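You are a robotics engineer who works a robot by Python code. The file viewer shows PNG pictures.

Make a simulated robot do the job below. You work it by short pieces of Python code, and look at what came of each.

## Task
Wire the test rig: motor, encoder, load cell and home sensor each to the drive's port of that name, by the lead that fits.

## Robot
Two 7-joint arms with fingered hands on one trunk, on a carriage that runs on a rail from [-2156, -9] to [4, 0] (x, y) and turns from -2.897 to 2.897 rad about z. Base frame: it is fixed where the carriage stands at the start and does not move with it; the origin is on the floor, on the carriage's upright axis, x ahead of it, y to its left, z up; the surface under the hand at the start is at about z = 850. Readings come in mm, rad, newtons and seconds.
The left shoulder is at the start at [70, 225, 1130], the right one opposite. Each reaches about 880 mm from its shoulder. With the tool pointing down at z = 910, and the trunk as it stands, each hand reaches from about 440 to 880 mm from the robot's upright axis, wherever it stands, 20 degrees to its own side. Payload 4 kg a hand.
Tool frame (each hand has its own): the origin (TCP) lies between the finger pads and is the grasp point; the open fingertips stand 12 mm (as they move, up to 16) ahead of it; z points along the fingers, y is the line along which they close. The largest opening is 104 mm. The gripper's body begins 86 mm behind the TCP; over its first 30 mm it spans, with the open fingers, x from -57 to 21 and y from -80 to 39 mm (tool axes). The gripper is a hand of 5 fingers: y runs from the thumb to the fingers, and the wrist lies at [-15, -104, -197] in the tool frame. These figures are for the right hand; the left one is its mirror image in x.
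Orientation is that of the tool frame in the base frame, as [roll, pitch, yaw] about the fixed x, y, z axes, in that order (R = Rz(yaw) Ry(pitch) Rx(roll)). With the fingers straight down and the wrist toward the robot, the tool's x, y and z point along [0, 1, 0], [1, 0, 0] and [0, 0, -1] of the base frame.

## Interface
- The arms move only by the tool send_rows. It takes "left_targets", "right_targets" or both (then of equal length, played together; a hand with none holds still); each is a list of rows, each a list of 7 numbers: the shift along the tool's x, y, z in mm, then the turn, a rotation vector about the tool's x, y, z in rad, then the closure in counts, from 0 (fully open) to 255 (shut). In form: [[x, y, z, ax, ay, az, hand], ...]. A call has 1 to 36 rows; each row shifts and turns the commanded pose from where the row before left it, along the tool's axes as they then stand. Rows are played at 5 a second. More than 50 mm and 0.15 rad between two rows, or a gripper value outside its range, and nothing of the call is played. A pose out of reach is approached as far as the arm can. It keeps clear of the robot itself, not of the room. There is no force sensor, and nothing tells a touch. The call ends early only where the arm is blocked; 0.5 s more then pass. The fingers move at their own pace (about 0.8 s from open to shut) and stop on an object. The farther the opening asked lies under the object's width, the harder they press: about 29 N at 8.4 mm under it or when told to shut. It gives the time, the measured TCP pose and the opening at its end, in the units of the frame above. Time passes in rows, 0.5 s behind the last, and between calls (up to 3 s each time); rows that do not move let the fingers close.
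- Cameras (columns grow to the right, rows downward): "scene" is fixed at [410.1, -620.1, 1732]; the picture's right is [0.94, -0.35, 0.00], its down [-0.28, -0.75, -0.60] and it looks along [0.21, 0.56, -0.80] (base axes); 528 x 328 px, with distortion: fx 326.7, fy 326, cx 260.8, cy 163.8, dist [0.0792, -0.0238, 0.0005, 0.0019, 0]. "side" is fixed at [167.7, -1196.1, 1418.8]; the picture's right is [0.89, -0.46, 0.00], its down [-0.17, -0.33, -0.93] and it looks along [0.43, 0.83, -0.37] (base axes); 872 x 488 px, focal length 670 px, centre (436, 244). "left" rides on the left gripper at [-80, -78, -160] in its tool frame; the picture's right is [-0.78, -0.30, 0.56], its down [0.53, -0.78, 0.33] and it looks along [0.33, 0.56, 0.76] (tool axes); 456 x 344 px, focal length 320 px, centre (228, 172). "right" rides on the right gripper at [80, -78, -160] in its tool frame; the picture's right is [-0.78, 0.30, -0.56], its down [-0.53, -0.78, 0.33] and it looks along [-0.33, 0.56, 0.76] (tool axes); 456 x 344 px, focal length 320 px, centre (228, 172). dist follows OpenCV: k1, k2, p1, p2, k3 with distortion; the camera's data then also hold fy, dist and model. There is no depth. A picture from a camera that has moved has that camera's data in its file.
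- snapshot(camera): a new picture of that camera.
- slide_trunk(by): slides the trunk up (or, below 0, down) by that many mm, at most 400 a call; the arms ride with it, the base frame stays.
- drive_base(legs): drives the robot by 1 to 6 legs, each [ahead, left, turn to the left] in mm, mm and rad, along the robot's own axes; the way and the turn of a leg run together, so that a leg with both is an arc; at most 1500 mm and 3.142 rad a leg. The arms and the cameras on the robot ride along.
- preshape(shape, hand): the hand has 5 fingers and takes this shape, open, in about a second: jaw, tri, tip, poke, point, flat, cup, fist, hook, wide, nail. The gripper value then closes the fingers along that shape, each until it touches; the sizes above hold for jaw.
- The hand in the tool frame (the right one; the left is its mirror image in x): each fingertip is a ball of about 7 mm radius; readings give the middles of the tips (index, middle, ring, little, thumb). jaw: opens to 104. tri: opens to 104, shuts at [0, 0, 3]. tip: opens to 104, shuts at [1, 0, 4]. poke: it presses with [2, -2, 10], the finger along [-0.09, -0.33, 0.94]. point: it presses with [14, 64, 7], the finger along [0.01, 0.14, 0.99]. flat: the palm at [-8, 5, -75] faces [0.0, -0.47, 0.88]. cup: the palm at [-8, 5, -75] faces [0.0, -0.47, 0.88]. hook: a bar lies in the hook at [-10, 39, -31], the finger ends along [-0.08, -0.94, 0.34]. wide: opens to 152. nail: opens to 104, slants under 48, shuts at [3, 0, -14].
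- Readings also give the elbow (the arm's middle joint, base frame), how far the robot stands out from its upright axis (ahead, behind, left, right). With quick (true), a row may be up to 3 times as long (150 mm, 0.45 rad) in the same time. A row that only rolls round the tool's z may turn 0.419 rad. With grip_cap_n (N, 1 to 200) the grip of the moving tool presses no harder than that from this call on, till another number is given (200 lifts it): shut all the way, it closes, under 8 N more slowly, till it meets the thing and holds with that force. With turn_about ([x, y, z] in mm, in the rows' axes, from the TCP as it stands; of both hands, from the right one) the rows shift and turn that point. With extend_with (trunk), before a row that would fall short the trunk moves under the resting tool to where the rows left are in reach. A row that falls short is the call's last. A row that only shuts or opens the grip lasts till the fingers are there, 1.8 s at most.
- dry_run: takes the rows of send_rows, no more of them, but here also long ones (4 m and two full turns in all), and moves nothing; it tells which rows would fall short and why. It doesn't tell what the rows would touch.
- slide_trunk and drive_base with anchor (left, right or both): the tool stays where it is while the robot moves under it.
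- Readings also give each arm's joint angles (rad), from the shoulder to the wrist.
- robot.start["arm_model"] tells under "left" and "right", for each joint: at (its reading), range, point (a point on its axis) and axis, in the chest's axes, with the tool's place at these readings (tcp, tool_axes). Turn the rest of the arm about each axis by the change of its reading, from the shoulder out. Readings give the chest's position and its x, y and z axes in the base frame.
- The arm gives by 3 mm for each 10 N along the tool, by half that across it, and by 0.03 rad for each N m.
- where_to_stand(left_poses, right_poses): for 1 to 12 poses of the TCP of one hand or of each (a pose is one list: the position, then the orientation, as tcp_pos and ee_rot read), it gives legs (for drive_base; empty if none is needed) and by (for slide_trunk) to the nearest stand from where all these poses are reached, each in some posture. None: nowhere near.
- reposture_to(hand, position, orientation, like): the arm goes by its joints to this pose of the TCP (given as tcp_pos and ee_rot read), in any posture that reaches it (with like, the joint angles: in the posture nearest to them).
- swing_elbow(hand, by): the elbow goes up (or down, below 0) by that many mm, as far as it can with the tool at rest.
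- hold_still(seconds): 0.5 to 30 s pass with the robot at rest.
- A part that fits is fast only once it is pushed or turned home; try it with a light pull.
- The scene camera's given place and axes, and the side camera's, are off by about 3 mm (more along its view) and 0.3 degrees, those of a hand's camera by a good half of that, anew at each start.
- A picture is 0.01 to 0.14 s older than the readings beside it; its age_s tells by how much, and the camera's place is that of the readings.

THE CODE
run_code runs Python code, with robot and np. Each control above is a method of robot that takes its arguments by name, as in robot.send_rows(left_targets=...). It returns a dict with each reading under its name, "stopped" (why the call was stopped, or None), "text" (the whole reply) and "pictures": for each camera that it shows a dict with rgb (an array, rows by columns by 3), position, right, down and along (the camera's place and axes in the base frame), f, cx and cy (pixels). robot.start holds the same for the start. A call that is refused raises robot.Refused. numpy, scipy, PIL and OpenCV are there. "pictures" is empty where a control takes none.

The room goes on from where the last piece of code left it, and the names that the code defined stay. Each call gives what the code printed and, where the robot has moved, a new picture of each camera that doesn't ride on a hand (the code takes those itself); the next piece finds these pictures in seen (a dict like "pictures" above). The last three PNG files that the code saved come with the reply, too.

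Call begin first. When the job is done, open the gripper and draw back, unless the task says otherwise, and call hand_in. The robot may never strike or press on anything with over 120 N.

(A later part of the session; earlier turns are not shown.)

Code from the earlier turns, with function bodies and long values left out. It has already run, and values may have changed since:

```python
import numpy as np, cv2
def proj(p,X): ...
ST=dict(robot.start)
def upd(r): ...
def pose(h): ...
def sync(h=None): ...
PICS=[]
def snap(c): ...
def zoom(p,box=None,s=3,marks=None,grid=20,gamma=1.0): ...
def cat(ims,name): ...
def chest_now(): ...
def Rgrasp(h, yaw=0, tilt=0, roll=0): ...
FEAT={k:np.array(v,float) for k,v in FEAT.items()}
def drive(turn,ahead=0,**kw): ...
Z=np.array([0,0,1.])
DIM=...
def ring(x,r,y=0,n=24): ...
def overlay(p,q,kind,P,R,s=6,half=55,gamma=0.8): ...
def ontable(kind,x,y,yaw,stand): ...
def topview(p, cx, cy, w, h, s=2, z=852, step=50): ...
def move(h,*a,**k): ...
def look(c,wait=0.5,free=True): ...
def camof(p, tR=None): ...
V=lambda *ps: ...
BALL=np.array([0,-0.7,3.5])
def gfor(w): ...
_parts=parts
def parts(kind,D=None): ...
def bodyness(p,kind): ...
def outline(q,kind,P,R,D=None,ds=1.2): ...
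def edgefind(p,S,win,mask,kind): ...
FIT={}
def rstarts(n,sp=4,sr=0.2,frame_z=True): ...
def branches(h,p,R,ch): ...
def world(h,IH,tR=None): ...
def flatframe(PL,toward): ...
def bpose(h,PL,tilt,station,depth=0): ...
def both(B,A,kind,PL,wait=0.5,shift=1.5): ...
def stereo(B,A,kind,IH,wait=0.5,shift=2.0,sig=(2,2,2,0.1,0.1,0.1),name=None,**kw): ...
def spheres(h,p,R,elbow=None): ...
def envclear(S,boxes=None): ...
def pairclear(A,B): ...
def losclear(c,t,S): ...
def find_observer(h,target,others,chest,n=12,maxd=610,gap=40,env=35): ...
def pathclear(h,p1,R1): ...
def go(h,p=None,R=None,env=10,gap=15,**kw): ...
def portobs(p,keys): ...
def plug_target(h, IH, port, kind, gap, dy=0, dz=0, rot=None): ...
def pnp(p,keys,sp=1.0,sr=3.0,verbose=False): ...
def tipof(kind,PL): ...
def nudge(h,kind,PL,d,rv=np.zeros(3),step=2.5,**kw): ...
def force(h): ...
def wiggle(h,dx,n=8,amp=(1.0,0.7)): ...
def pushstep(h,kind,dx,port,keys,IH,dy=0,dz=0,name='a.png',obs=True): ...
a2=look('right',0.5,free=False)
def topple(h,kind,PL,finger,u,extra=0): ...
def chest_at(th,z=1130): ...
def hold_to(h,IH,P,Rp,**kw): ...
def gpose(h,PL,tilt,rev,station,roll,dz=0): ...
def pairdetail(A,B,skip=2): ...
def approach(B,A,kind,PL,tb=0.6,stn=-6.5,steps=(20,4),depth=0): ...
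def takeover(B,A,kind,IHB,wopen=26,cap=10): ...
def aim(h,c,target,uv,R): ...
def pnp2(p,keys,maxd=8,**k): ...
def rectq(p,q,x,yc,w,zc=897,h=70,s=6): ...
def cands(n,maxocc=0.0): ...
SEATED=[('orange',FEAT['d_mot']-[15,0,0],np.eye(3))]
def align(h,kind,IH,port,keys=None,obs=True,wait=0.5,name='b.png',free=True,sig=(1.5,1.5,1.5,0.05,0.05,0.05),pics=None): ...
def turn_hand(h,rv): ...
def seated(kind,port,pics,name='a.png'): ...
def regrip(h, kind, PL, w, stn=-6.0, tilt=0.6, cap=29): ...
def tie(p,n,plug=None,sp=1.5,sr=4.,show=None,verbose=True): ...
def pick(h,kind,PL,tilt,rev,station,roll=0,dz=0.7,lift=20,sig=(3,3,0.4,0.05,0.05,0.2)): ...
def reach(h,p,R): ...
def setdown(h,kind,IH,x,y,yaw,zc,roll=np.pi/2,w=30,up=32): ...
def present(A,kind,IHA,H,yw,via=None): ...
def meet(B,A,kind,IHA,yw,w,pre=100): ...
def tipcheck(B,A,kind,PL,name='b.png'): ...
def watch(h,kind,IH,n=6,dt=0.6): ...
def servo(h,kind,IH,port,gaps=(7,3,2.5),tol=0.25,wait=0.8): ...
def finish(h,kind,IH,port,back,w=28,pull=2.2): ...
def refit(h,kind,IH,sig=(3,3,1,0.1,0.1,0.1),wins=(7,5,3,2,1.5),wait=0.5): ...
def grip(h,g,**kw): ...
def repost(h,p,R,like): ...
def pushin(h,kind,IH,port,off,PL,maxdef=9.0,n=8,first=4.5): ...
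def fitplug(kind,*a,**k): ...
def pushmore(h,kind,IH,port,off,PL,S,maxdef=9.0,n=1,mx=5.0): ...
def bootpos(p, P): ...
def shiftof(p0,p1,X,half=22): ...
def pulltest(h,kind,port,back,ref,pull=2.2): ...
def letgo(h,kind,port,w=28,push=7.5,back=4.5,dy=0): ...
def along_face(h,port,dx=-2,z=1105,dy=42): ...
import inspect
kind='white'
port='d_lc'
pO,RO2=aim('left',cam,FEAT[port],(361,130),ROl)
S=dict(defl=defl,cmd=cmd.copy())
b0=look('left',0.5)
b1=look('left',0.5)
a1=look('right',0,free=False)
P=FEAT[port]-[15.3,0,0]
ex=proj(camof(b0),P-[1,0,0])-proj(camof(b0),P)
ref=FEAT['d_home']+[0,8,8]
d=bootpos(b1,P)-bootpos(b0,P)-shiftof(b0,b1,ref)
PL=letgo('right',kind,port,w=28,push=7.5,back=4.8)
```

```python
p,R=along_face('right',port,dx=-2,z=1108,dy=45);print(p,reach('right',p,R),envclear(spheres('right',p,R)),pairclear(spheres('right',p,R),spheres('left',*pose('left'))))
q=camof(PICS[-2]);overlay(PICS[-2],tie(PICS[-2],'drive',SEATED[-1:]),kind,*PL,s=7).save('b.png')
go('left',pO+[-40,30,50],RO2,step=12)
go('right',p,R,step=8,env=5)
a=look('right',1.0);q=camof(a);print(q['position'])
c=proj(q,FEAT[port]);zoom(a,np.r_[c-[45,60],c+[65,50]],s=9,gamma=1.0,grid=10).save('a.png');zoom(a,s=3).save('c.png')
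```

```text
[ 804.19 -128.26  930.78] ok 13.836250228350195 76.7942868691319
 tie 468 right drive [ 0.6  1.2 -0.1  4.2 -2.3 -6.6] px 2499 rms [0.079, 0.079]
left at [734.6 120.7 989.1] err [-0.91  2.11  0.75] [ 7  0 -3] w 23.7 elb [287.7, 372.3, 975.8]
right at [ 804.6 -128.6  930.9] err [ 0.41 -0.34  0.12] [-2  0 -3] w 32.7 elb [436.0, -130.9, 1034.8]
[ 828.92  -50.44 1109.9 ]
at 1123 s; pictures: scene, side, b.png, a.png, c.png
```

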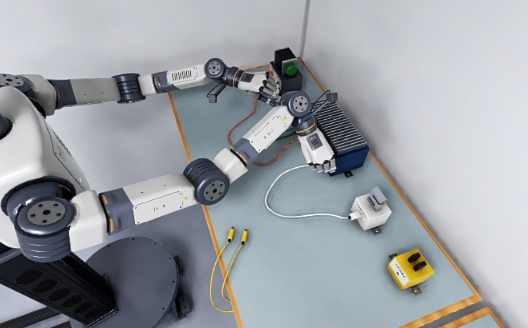

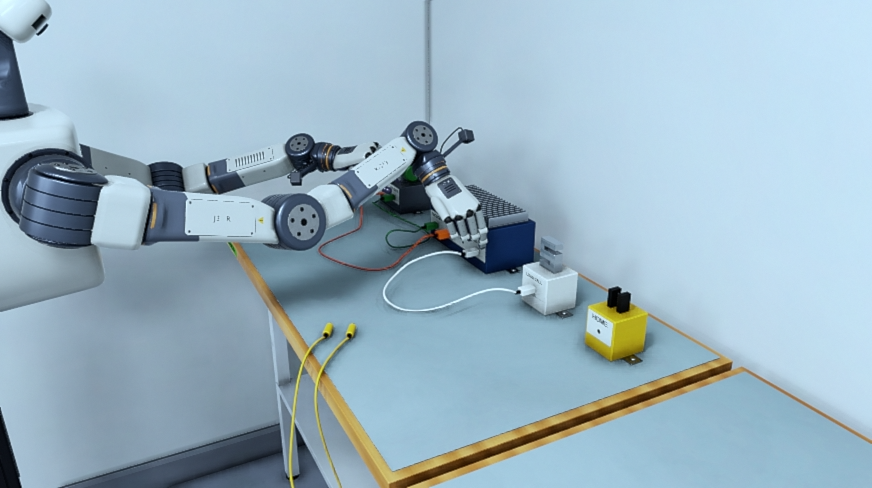

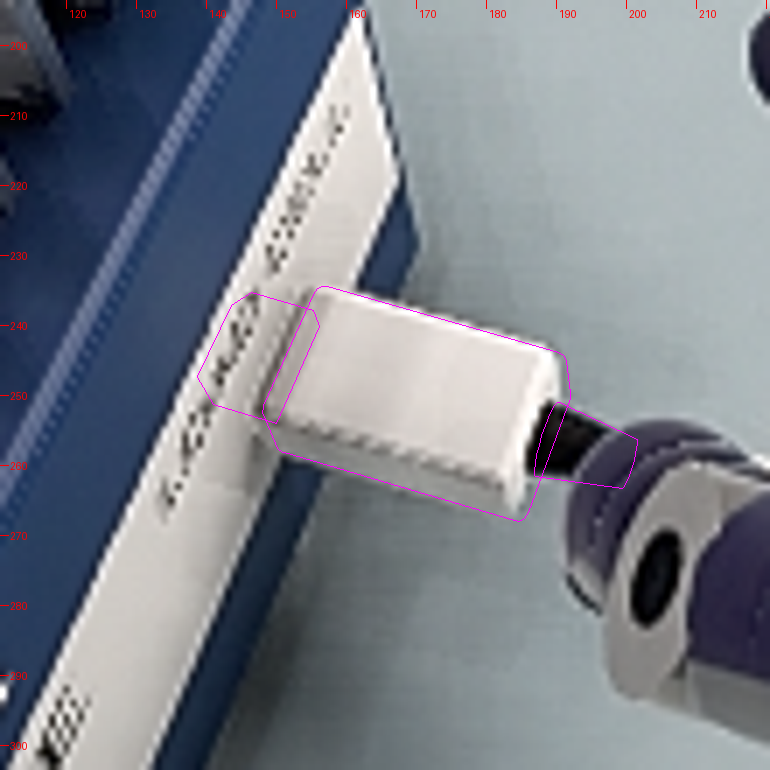

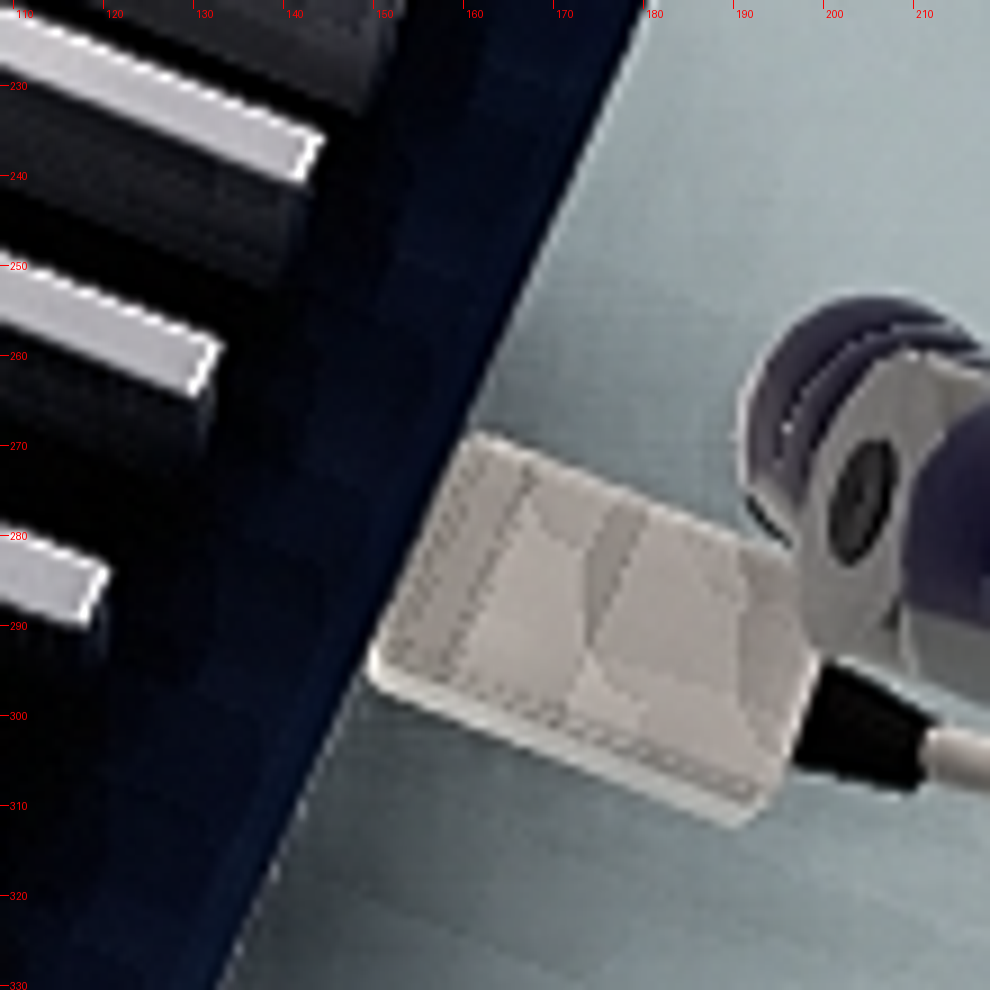

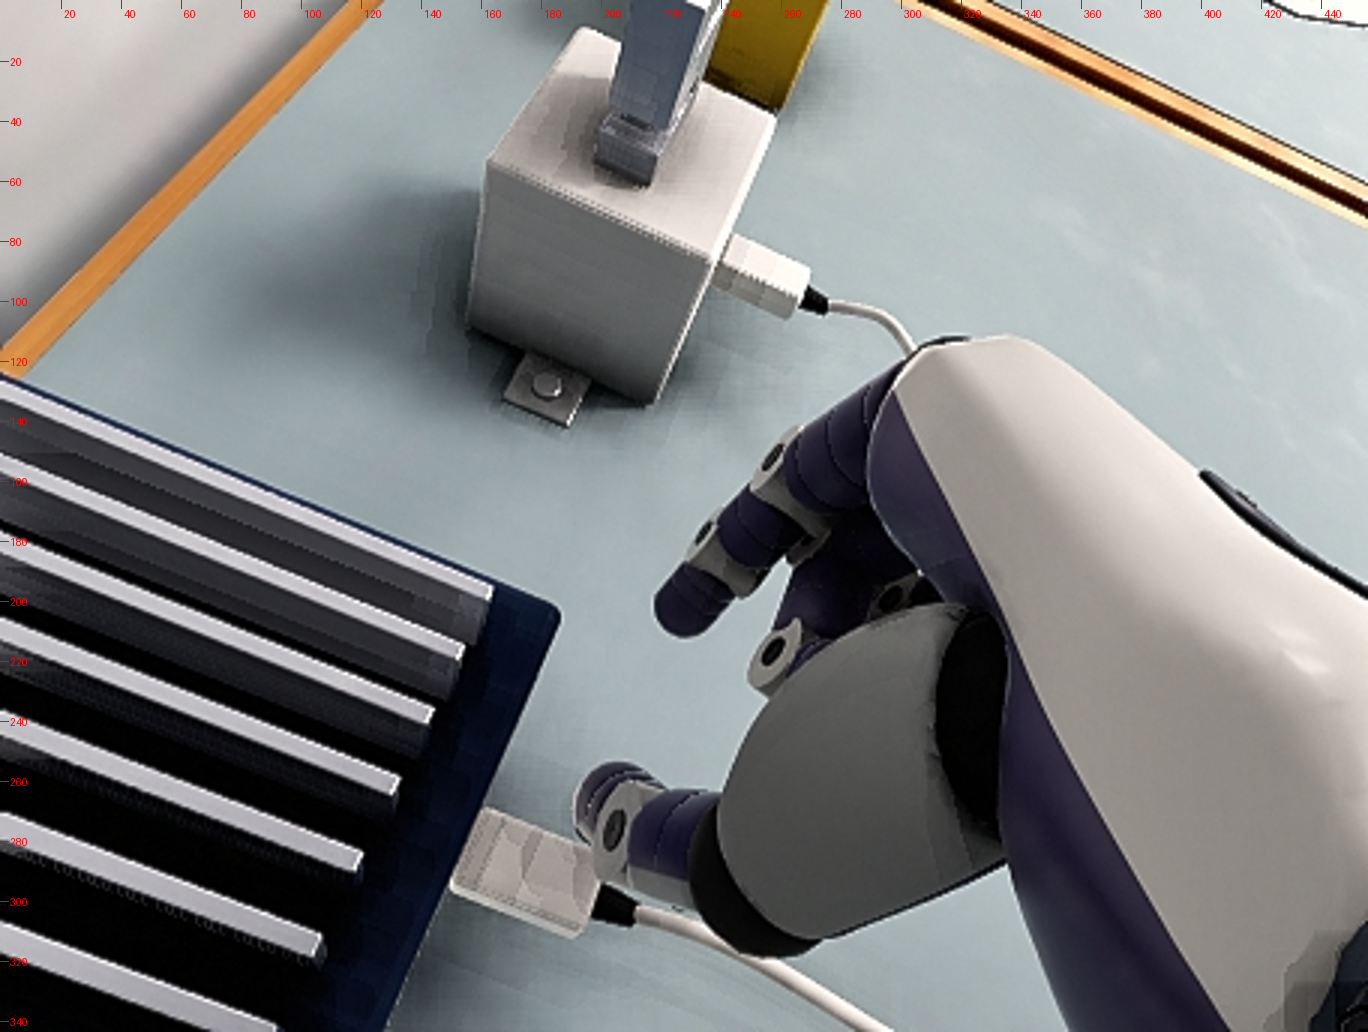

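```python
move('right',d=[-60,-10,70],step=12)
go('left',(660,170,1030),RO2,step=15)
go('right',(660,-200,1020),Rgrasp('right',0.4,0.5),step=20)
drive(-0.227,anchor='both')
s=snap('scene');topview(s,560,-250,640,440,s=2.2).save('a.png')
kind='yellow'
PLy=ontable(kind,500,-233,1.1,True)
p,R=gpose('right',PLy,0.6,False,-6,0,1.3);print(p,reach('right',p+Z*60,R),reach('right',p,R))
branches('right',p,R,chest_now())
print(np.round(ST['right_joint angles'],2))
```

```text
right at [ 743.8 -138.  1001.8] err [-0.39  0.26  1.02] [ 3 -4  1] w 32.7 elb [417.3, -115.0, 996.6]
left at [ 660.7  170.9 1030.5] err [0.7 0.9 0.5] [-1  1  4] w 23.7 elb [233.7, 457.5, 988.0]
right at [ 662.6 -203.6 1018.7] err [ 2.6 -3.6 -1.3] [-6  3 -3] w 32.7 elb [367.5, -175.2, 904.0]
base [-4.1, 2.1, -0.011] chest [-0.5, 0.1, 1132.3] L [663.6, 164.5, 1029.5] [248.3, 484.8, 1002.8] R [660.1, -209.1, 1018.9] [332.1, -185.0, 930.0]
[ 497.01 -240.43  860.69] ok ok
    1 (0.24, array([ 0.26,  1.11, -0.51,  2.27, -2.61,  1.04, -1.51]), array([ 120.5 , -527.21,  983.09]))
    1 (0.21, array([ 0.65,  1.27, -0.98,  2.27, -2.65,  0.93, -1.28]), array([ 141.33, -546.68, 1045.9 ]))
    1 (0.13, array([ 1.5 ,  1.3 , -1.93,  2.27, -2.74,  0.82, -0.98]), array([ 170.58, -549.82, 1118.12]))
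    1 (0.05, array([ 1.87,  1.23, -2.35,  2.27, -2.81,  0.77, -0.8 ]), array([ 188.54, -542.87, 1156.6 ]))
    -1 (0.24, array([ 0.2 ,  1.06, -0.42,  2.27,  0.54, -1.08,  1.57]), array([ 115.4 , -518.48,  965.06]))
    -1 (0.24, array([ 0.48,  1.22, -0.78,  2.27,  0.51, -0.97,  1.78]), array([ 133.73, -541.81, 1024.41]))
    -1 (0.24, array([ 0.96,  1.31, -1.34,  2.27,  0.46, -0.89,  1.98]), array([ 152.54, -550.39, 1075.2 ]))
    -1 (0.17, array([-0.98,  2.1 ,  0.41,  2.27,  0.18, -0.71,  2.67]), array([ 220.4 , -517.76, 1216.42]))
    -1 (0.22, array([-0.93,  2.17,  0.33,  2.27,  0.12, -0.7 ,  2.78]), array([ 230.91, -506.2 , 1234.  ]))
[ 0.86 -0.13 -0.12  1.71 -0.55 -1.9   1.14]
at 1131 s; pictures: scene, side, a.png
```

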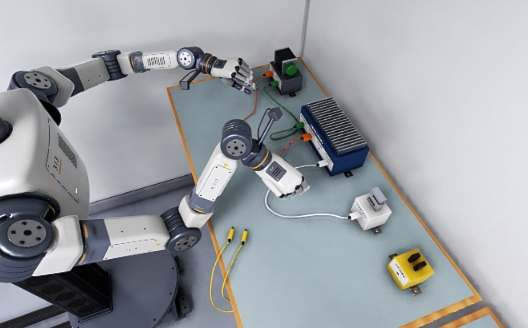

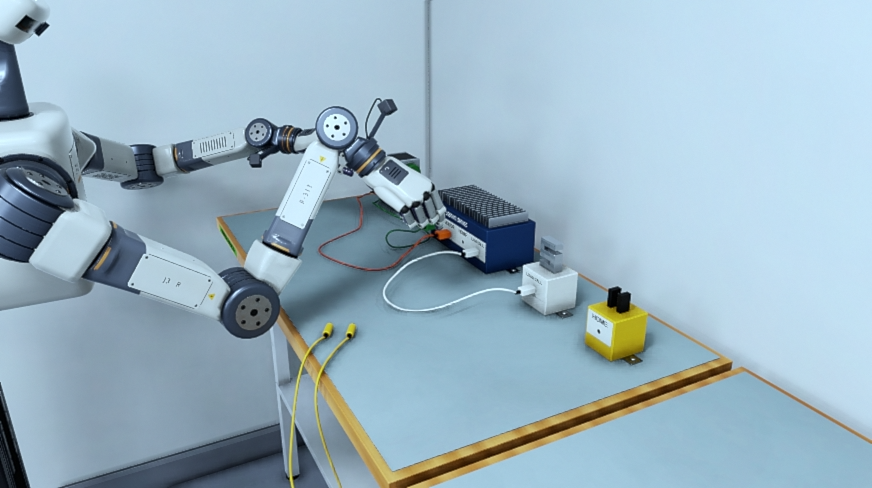

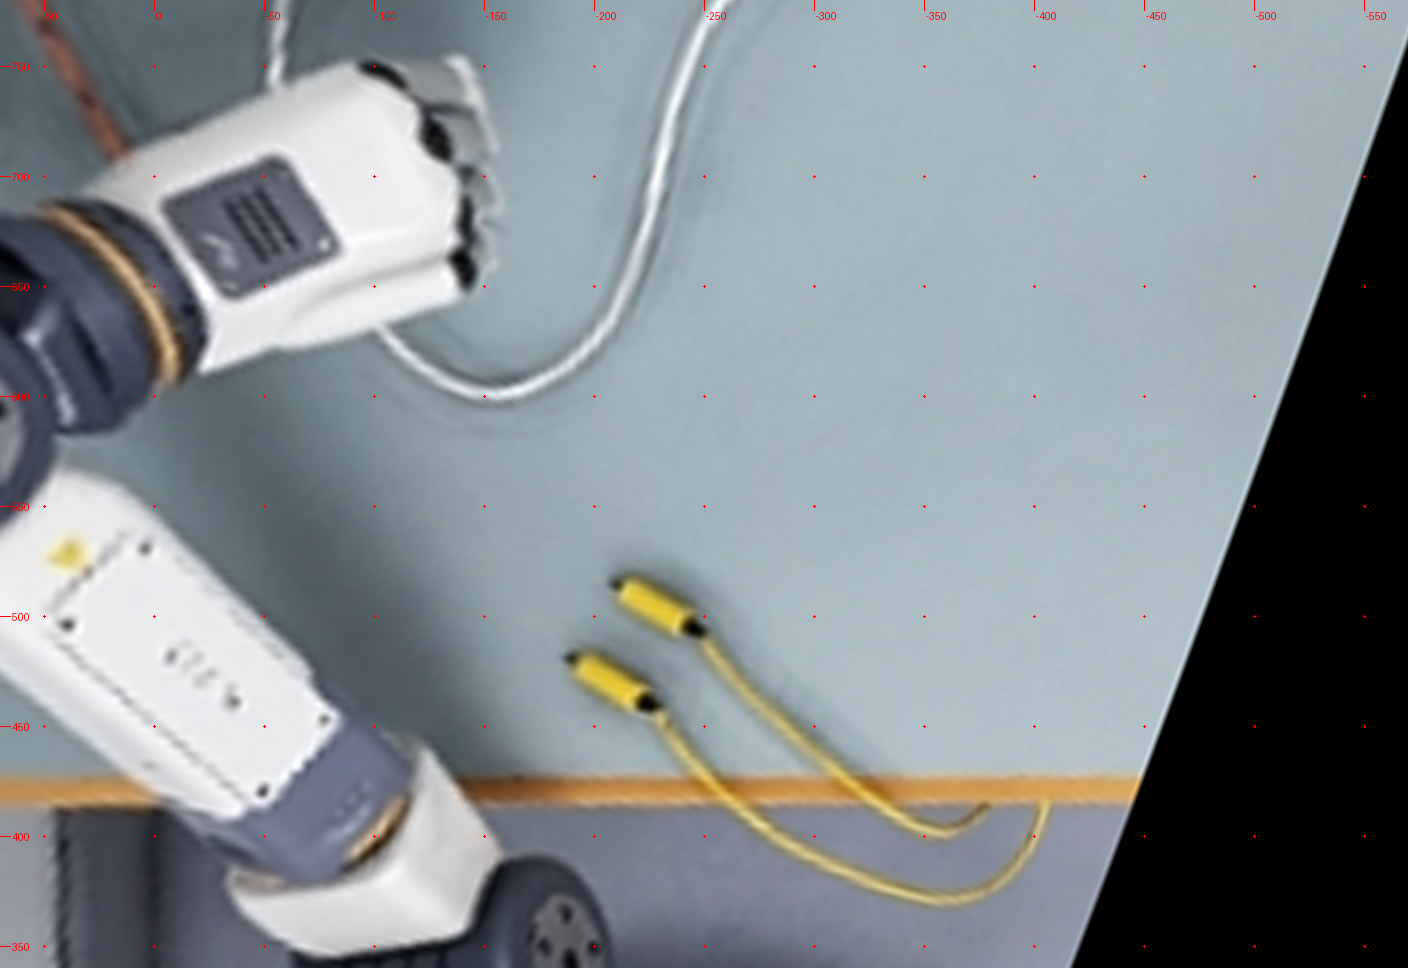

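```python
PLy=ontable(kind,470,-211,1.07,True)
p,R=gpose('right',PLy,0.6,False,-6,0,1.3);print(p,reach('right',p+Z*90,R),reach('right',p,R))
go('right',p+Z*100,R,g=gfor(26),step=20);print(np.round(ST['right_joint angles'],2))
a0=look('right')
go('right',p+Z*35,R,step=12);print(np.round(ST['right_joint angles'],2))
a=look('right')
PL=fitplug(kind,V(a),*PLy,sig=(6,6,0.4,.01,.03,.3),wins=(7,5,3,2,1.5),starts=rstarts(8,sr=0.1))
cat([zoom(a,s=2),overlay(a,camof(a),kind,*PL,half=57)],'a.png');zoom(a0,s=3).save('b.png')
```

```text
[ 466.78 -218.33  860.69] ok ok
right at [ 467.9 -219.1  959.7] err [ 1.12 -0.77 -0.99] [2 1 3] w 26.7 elb [184.5, -321.2, 825.7]
[ 0.31  0.27  0.09  2.47  0.42 -1.9   0.95]
right at [ 466.6 -217.7  896.4] err [-0.18  0.63  0.71] [0 0 1] w 26.7 elb [111.8, -311.6, 806.2]
[ 0.08  0.24  0.09  2.43  0.36 -1.65  0.88]
yellow P [ 464.66 -214.49  856.5 ] rpy [ 1.57 -0.    1.03] d [-5.34 -3.49 -0.   -0.   -0.   -0.04] dil [ 0.1 -0.   0. ] sh [] sd [0.42 0.55 0.4  0.01 0.03 0.01] n [53] score 49 {}
at 1137 s; pictures: scene, side, a.png, b.png
```

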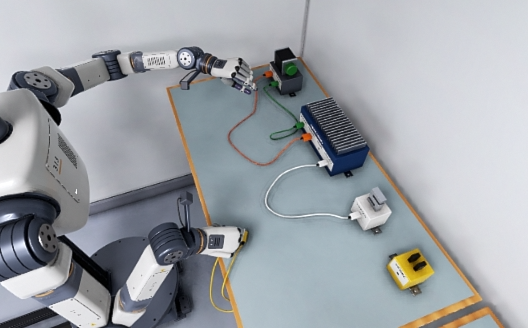

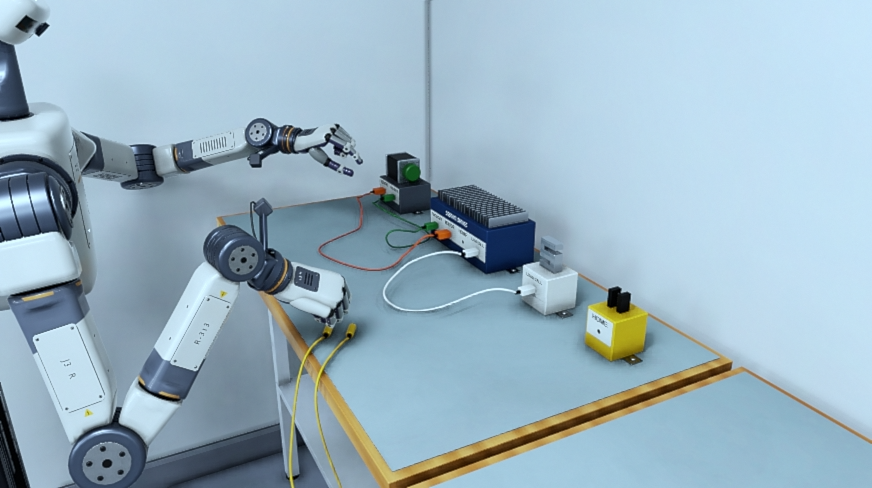

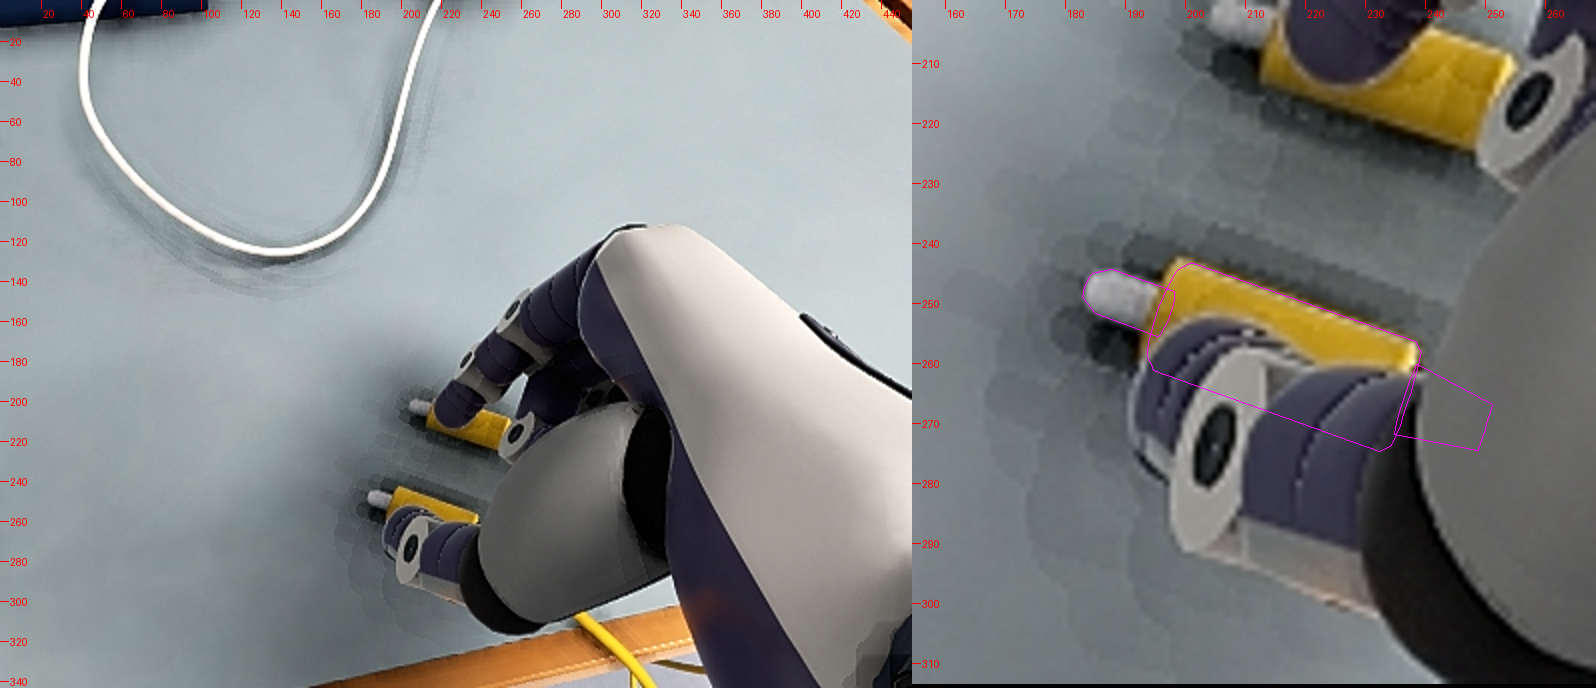

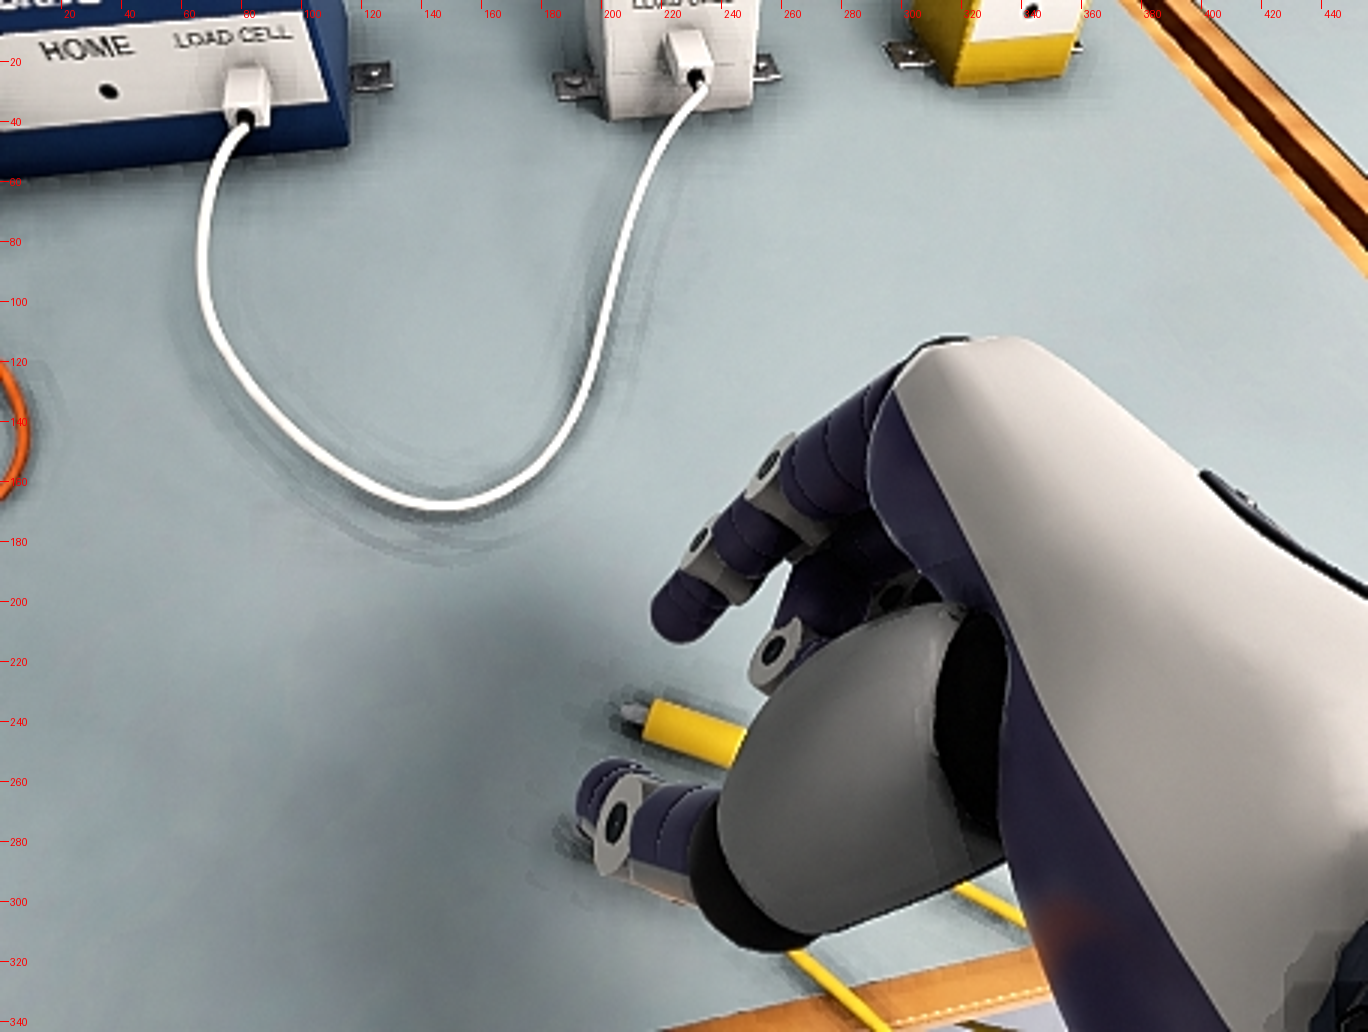

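```python
ax=PL[1][:,0].copy();ax[2]=0;side_=np.cross(Z,ax)
p,R=gpose('right',PL,0.6,False,-6,0,1.3)
move('right',p+Z*38-ax*42+side_*12,R,step=10);a1=look('right',0.8)
move('right',p+Z*24-ax*45-side_*0,R,step=8);a2=look('right',0.8)
cat([zoom(a1,(110,150,260,290),s=5),zoom(a2,(110,150,260,290),s=5)],'b.png')
res_=[]
for a in (a1,a2):
    for P0 in (PL,ontable(kind,501,-233,1.05,True)):
        Pq=fitplug(kind,V(a),*P0,sig=(4,4,0.15,.01,.02,.2),wins=(7,5,3,2,1.5),dims=('L','W','tl','d'),dil=0.1,starts=rstarts(4,sp=2,sr=0.05));res_.append((a,Pq,dict(FIT['D'])))
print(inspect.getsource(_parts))
cat([overlay(a,camof(a),kind,*Pq,half=40,s=5) for a,Pq,D in res_],'a.png')
```

```text
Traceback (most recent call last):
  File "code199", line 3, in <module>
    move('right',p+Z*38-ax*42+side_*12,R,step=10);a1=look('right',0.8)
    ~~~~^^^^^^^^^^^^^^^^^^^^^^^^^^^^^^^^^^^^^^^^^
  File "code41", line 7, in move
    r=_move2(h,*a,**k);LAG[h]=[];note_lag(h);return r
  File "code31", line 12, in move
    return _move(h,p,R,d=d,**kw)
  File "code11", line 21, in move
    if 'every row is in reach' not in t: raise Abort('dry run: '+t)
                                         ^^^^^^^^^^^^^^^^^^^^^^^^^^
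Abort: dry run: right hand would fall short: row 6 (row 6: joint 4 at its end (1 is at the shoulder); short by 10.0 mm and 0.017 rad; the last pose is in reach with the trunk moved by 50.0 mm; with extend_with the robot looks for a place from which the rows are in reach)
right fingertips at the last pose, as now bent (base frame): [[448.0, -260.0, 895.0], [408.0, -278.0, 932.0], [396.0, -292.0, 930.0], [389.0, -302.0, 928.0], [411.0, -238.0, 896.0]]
at 1137 s; pictures: scene, side
```

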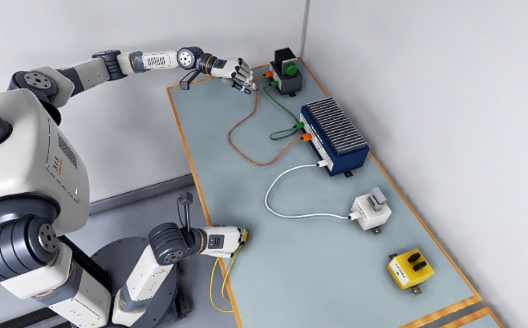

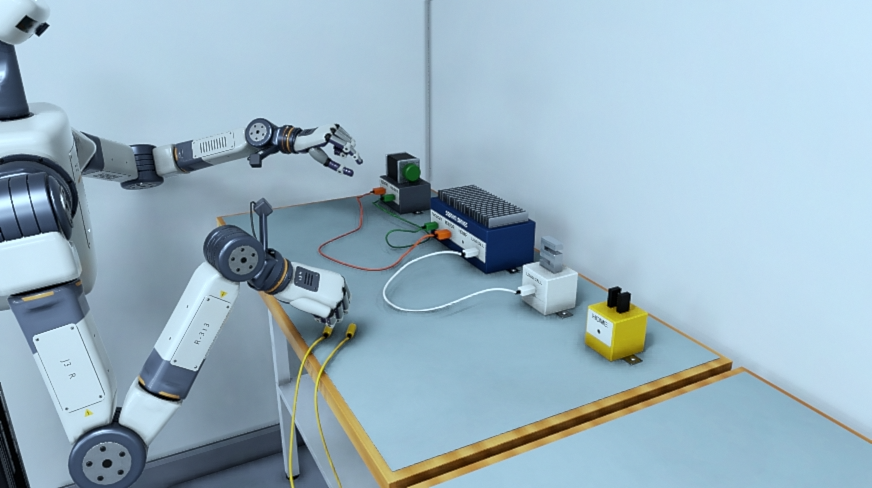

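```python
sync('right') if False else None
move('right',p+Z*24-ax*12,R,g=gfor(58),step=6);upd(robot.hold_still(seconds=0.7));a1=look('right',0.8)
zoom(a1,(130,150,290,300),s=6).save('b.png')
res_=[]
for a in (a1,):
    for P0 in (PL,ontable(kind,501,-233,1.05,True)):
        Pq=fitplug(kind,V(a),*P0,sig=(4,4,0.15,.01,.02,.2),wins=(7,5,3,2,1.5),dims=('L','W','tl','d'),dil=0.1,starts=rstarts(4,sp=2,sr=0.05));res_.append((a,Pq,dict(FIT['D'])))
cat([overlay(a,camof(a),kind,*Pq,half=45,s=8) for a,Pq,D in res_],'a.png')
```

```text
right at [ 453.6 -232.1  885.7] err [-1.4  -0.11  1.02] [ 7 -2  0] w 60.0 elb [85.9, -310.1, 805.2]
yellow P [ 464.4  -215.44  856.5 ] rpy [ 1.57 -0.    1.03] d [-0.26 -0.96  0.    0.   -0.   -0.  ] dil [ 0. -0.  0.] sh [] sd [0.54 0.86 0.15 0.01 0.02 0.01] n [99] score 90 {'L': 29.99, 'W': 13.35, 'tl': 9.92, 'd': 5.47}
yellow P [ 499.11 -235.61  856.5 ] rpy [1.57 0.   1.03] d [-1.89 -2.61 -0.   -0.    0.   -0.02] dil [ 0. -0. -0.] sh [] sd [0.58 0.94 0.15 0.01 0.02 0.01] n [80] score 69 {'L': 29.65, 'W': 13.31, 'tl': 9.42, 'd': 5.19}
at 1140 s; pictures: scene, side, b.png, a.png
```

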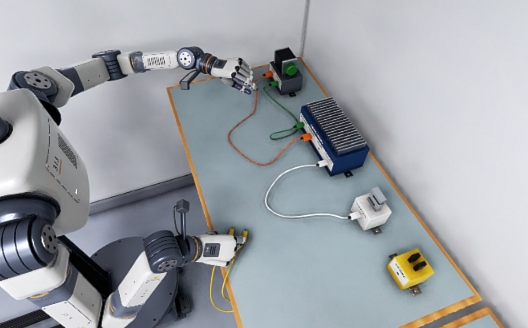

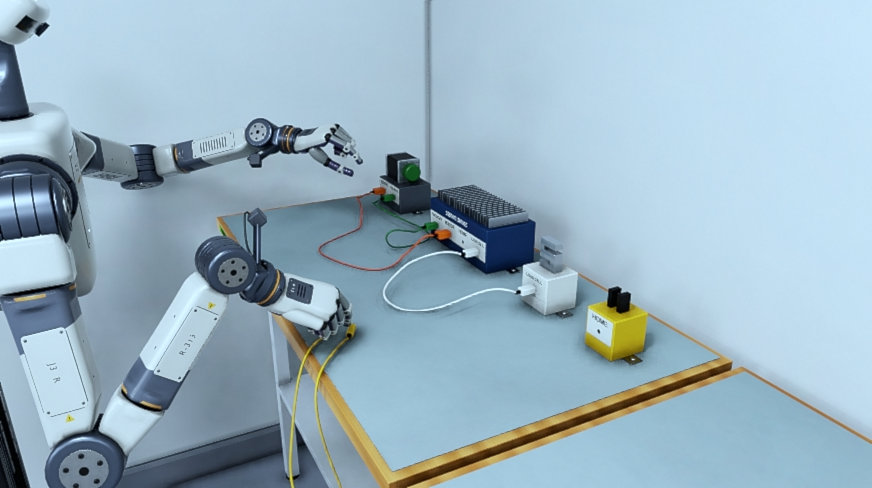

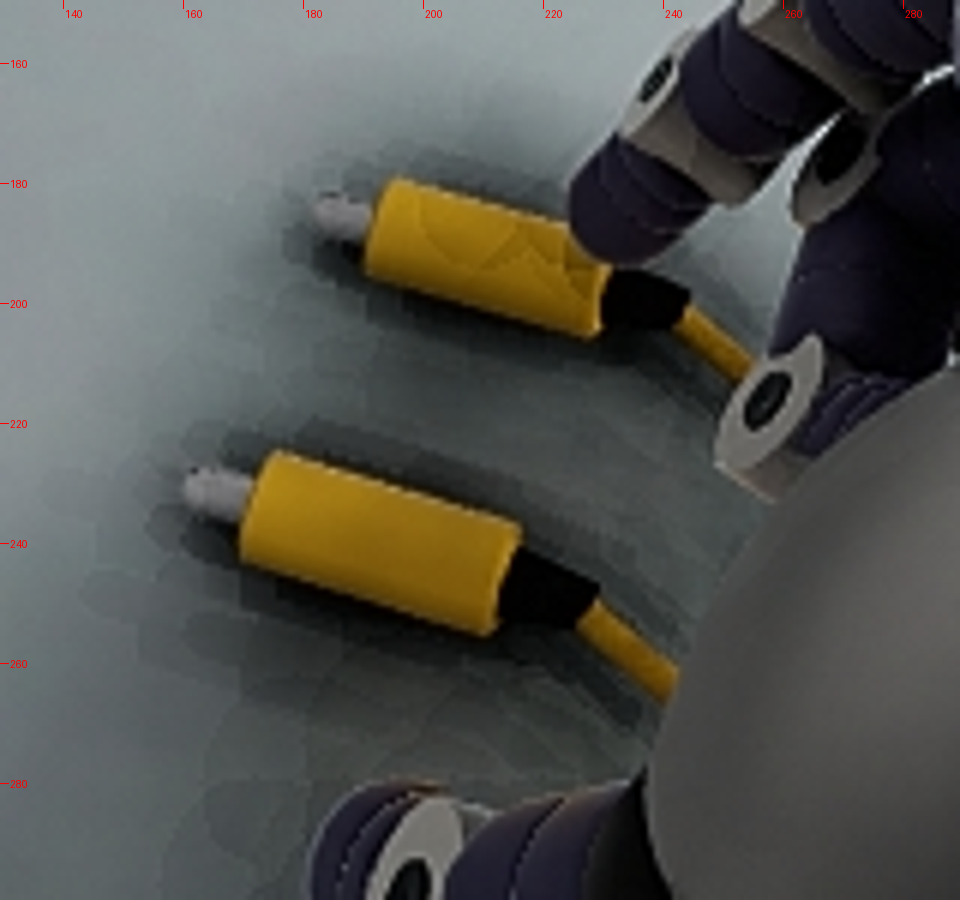

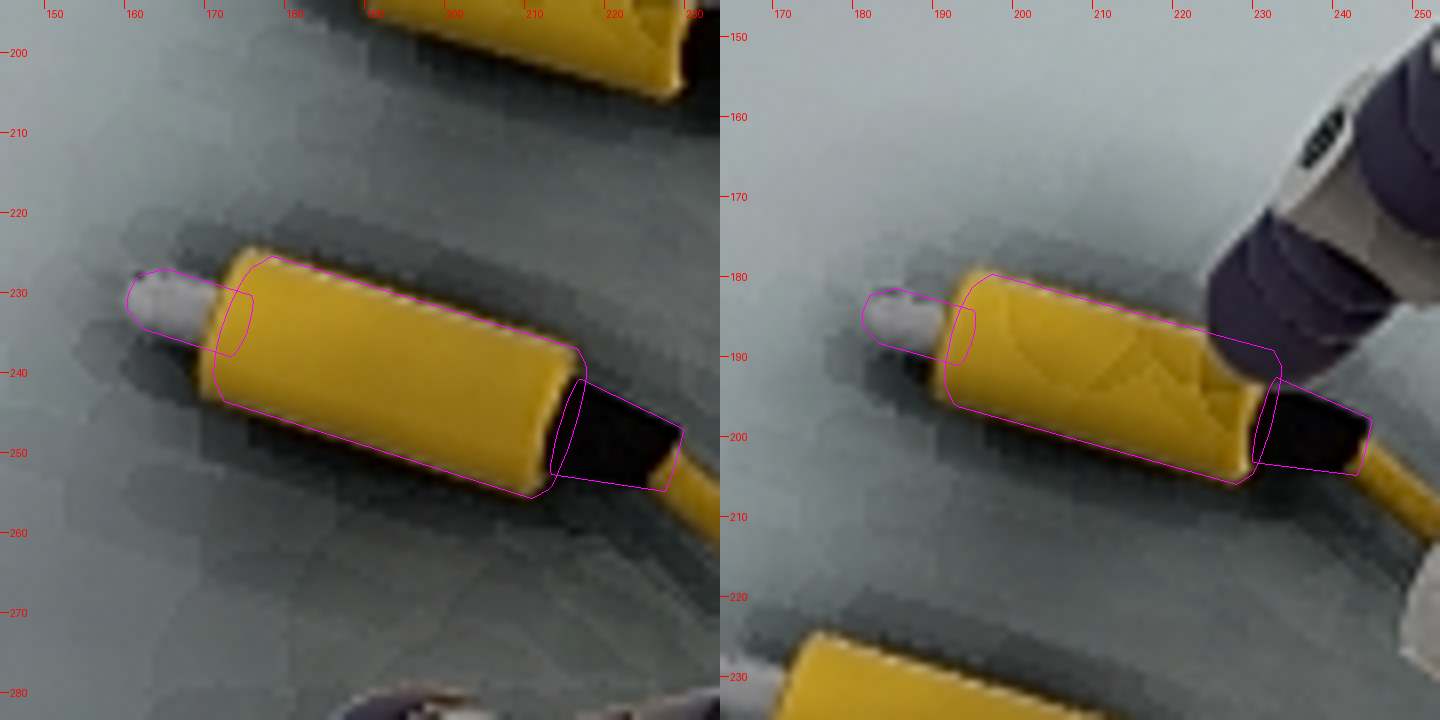

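```python
src=inspect.getsource(outline).replace("if l<2.5: continue","if l<(0.7 if kind=='yellow' else 2.5): continue").replace("(np.arange(int(l/ds))+.5)/int(l/ds)","(np.arange(max(1,int(l/ds)))+.5)/max(1,int(l/ds))")
exec(src,globals())
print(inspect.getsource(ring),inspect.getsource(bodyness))
DIM['yellow'].update(tl=8.6,W=13.3)
res_=[]
for P0 in (ontable(kind,465,-214.3,1.03,True),ontable(kind,499.7,-234.6,1.03,True)):
    Pq=fitplug(kind,V(a1),*P0,sig=(4,4,0.15,.01,.02,.2),wins=(5,3,2,1.5),dims=('L','W','tl','d','r0','r1','bl'),dil=0.1,starts=rstarts(4,sp=1,sr=0.03));res_.append((a1,Pq,dict(FIT['D'])))
cat([overlay(a,camof(a),kind,*Pq,half=45,s=8) for a,Pq,D in res_],'a.png')
```

```text
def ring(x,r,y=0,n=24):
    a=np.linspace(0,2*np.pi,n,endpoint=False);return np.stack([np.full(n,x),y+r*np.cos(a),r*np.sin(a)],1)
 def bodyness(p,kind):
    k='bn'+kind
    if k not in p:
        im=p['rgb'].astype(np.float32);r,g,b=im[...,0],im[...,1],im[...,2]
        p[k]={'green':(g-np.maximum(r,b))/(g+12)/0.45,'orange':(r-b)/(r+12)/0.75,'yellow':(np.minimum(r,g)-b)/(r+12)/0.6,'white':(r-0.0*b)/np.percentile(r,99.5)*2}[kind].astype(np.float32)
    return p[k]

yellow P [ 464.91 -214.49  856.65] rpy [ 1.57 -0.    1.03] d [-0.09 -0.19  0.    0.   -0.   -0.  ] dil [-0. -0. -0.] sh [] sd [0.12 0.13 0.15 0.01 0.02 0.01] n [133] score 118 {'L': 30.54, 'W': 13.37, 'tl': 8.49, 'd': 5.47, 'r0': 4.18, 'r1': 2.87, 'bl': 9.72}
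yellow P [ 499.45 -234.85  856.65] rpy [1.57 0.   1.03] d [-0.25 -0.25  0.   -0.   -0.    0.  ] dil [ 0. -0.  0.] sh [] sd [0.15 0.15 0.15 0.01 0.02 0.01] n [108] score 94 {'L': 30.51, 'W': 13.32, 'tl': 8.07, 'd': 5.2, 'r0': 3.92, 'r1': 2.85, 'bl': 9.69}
at 1140 s; pictures: a.png
```

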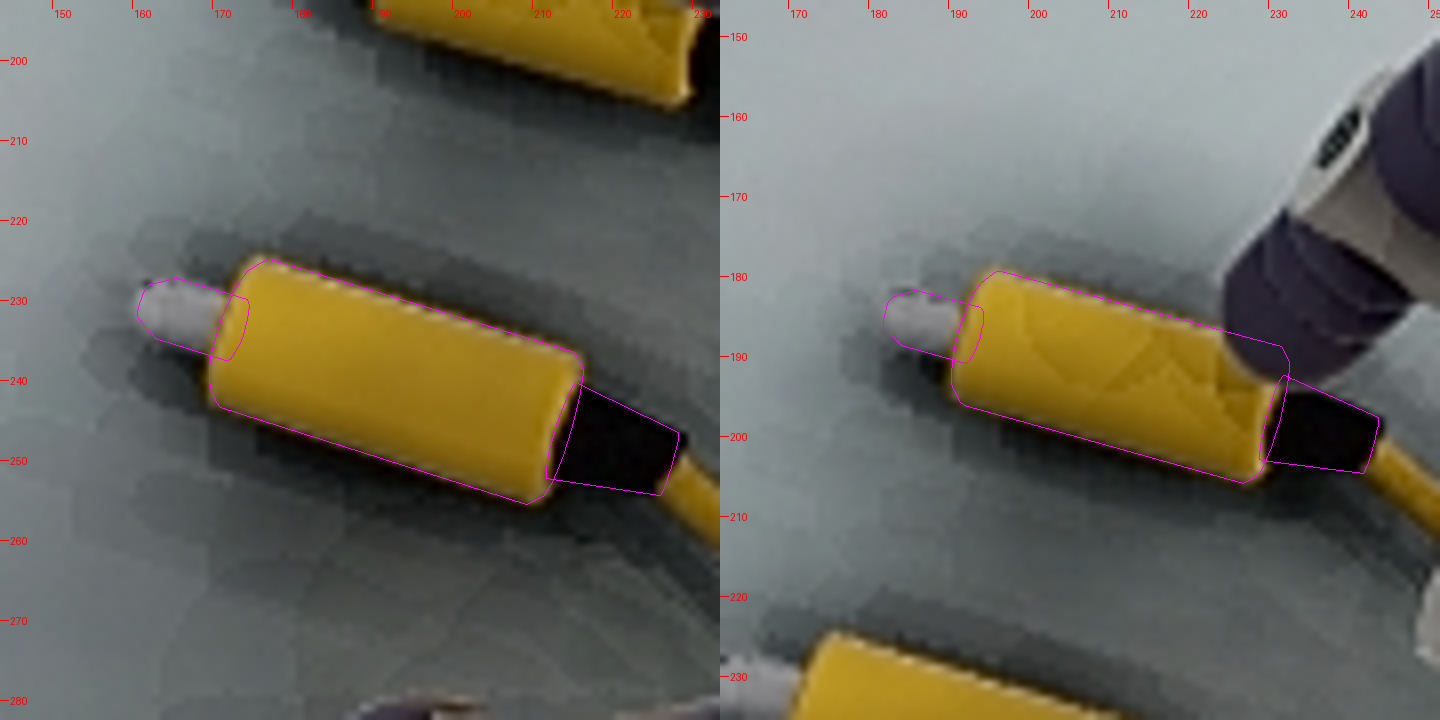

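```python
DIM['yellow'].update(tl=8.7,W=13.2,d=5.5)
PL=res_[0][1];PLy2=res_[1][1]
p,R=gpose('right',PL,0.6,False,-6,0,1.0)
move('right',p+Z*26,R,g=gfor(24),step=6);upd(robot.hold_still(seconds=0.7))
print(reach('right',p,R))
IHB=pick('right',kind,PL,0.6,False,-6,dz=1.0,sig=(3,3,0.3,0.02,0.03,0.2))
print(np.round(ST['right_joint angles'],2),ST['right_elbow'])
```

```text
right at [ 460.8 -221.8  885.5] err [-0.59 -0.12 -1.03] [-1  0  2] w 24.1 elb [96.1, -307.3, 801.0]
ok
right at [ 462.7 -220.7  879.1] dlag [1.31 0.98 0.57] [ 0  2 -6] w 24.4
yellow P [ 464.07 -214.17  856.69] rpy [ 1.57 -0.01  1.04] d [-0.85  0.32  0.04  0.01 -0.01  0.01] dil [ 0.1  0.  -0.1] sh [] sd [0.17 0.14 0.3  0.02 0.03 0.01] n [99] score 84 {}
right at [ 461.7 -223.2  863.3] dlag [ 1.1  -1.81 -0.23] [-2  1 -4] w 24.4
yellow P [ 464.37 -213.53  856.76] rpy [ 1.56 -0.02  1.04] d [ 0.31  0.65  0.07  0.   -0.01  0.  ] dil [ 0.2  0.  -0.1] sh [] sd [0.16 0.13 0.3  0.02 0.03 0.01] n [135] score 114 {}
right at [ 462.3 -222.   863. ] dlag [ 1.37 -1.25  2.45] [-3 -1  1] w 25.3
yellow P [ 463.95 -213.42  856.81] rpy [ 1.56 -0.01  1.03] d [-0.42  0.1   0.05 -0.    0.   -0.  ] dil [ 0.1 -0.   0. ] sh [] sd [0.15 0.1  0.29 0.02 0.03 0.01] n [137] score 122 {}
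ball in plug [-5.97  1.52  0.8 ] tips z [858.86 858.76]
right width 5.9 tips [[1.2, 10.9, 4.3], [-9.4, -4.0, -47.8], [-24.5, -6.9, -55.7], [-35.6, -7.6, -62.6], [0.9, -14.8, 3.5]]
 settled 5.2
right at [ 461.  -219.6  879.1] lag [ 0.6   1.28 -1.69] [-3  0 -3] w 3.5
refit [ 3.63 -2.54  7.88] [-1.62 -0.53 -0.06] scores [86, 86, 86]
held [ 462.74 -213.15  876.41] [ 1.49 -0.07  1.09] w 3.5 ball in plug [-5.43  1.84  1.7 ]
[ 0.01  0.23  0.08  2.44  0.3  -1.59  0.89] [91.4, -304.7, 801.5]
at 1149 s; pictures: scene, side, a.png
```

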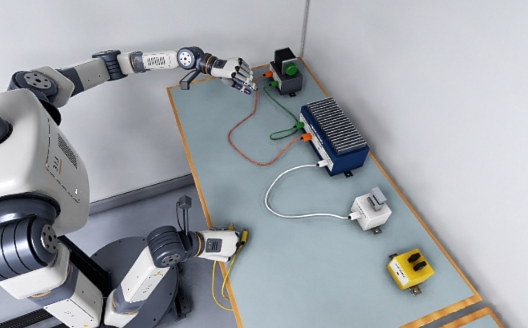

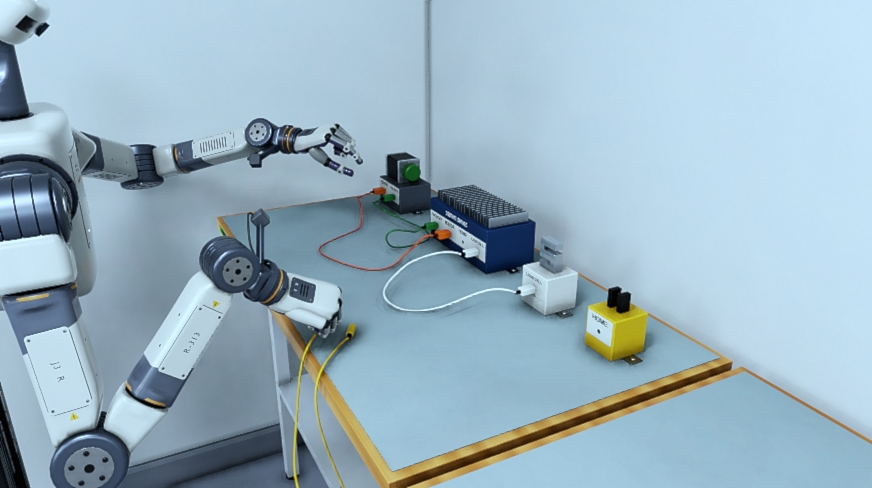

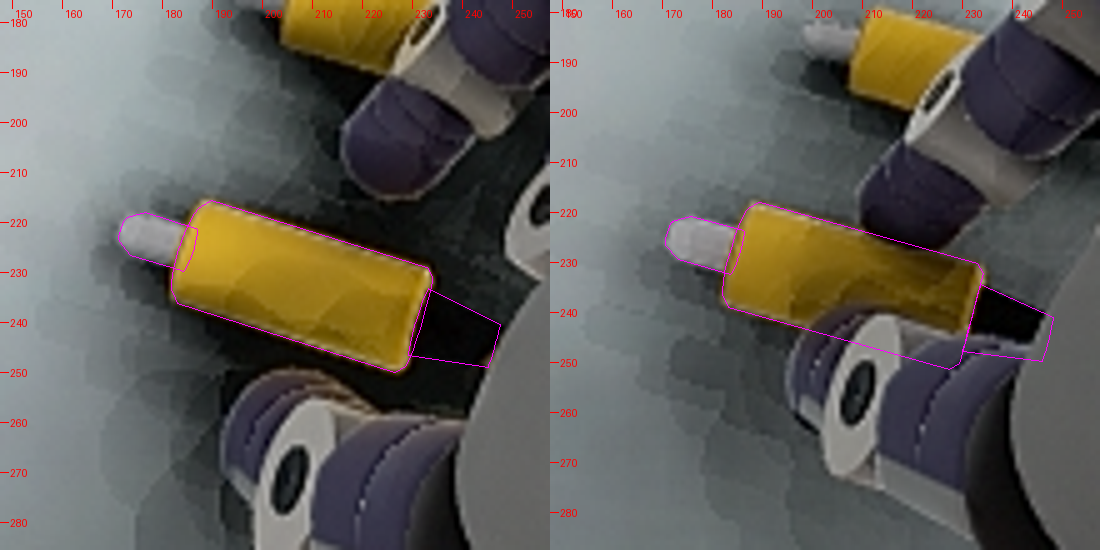

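```python
def unroll(h,IH,tilt=0.6):
    # round plug: take the roll that is nearest to the nominal one
    Rn=Rgrasp(h,0,tilt).T;x=IH[1][:,0];y=Rn[:,1]-x*(x@Rn[:,1]);y/=np.linalg.norm(y);return IH[0],np.stack([x,y,np.cross(x,y)],1)
IHB=unroll('right',IHB)
IHB=watch('right',kind,IHB,n=3)
print('ball in plug',IHB[1].T@(BALL-IHB[0]))
move('right',d=[45,45,25],step=8)
IHB,im=refit('right',kind,IHB,sig=(2,2,1.5,.02,.1,.1));im.save('b.png');print('ball in plug',IHB[1].T@(BALL-IHB[0]),'w',ST['right_width'],np.array(ST['right_fingertips'])[[0,4]].tolist())
topview(snap('scene'),560,-250,640,440,s=2.0).save('a.png')
```

```text
[ 0.02 -0.08  0.01] [ 4.12 -2.56  7.93] 85 3.9 [[1.7, 9.4, 5.2], [2.2, -13.1, 2.8]]
 [ 0.02 -0.07  0.  ] [ 4.19 -2.54  7.93] 85 4.0 [[1.7, 9.4, 5.2], [2.2, -13.1, 2.8]]
 [ 0.02 -0.07  0.  ] [ 4.18 -2.55  7.93] 85 4.0 [[1.7, 9.4, 5.2], [2.2, -13.1, 2.8]]
ball in plug [-5.85 -1.79  1.76]
right at [ 504.1 -177.6  907.4] err [-1.3  -1.72  1.61] [ 1 -3 -3] w 4.2 elb [159.5, -298.9, 811.9]
refit [ 4.74 -3.13  7.8 ] [-3.12 -0.53 -0.02] scores [77, 78, 78]
ball in plug [-6.3  -2.31  1.33] w 4.2 [[2.4, 8.0, 4.6], [2.1, -13.8, 3.6]]
at 1153 s; pictures: scene, side, b.png, a.png
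```

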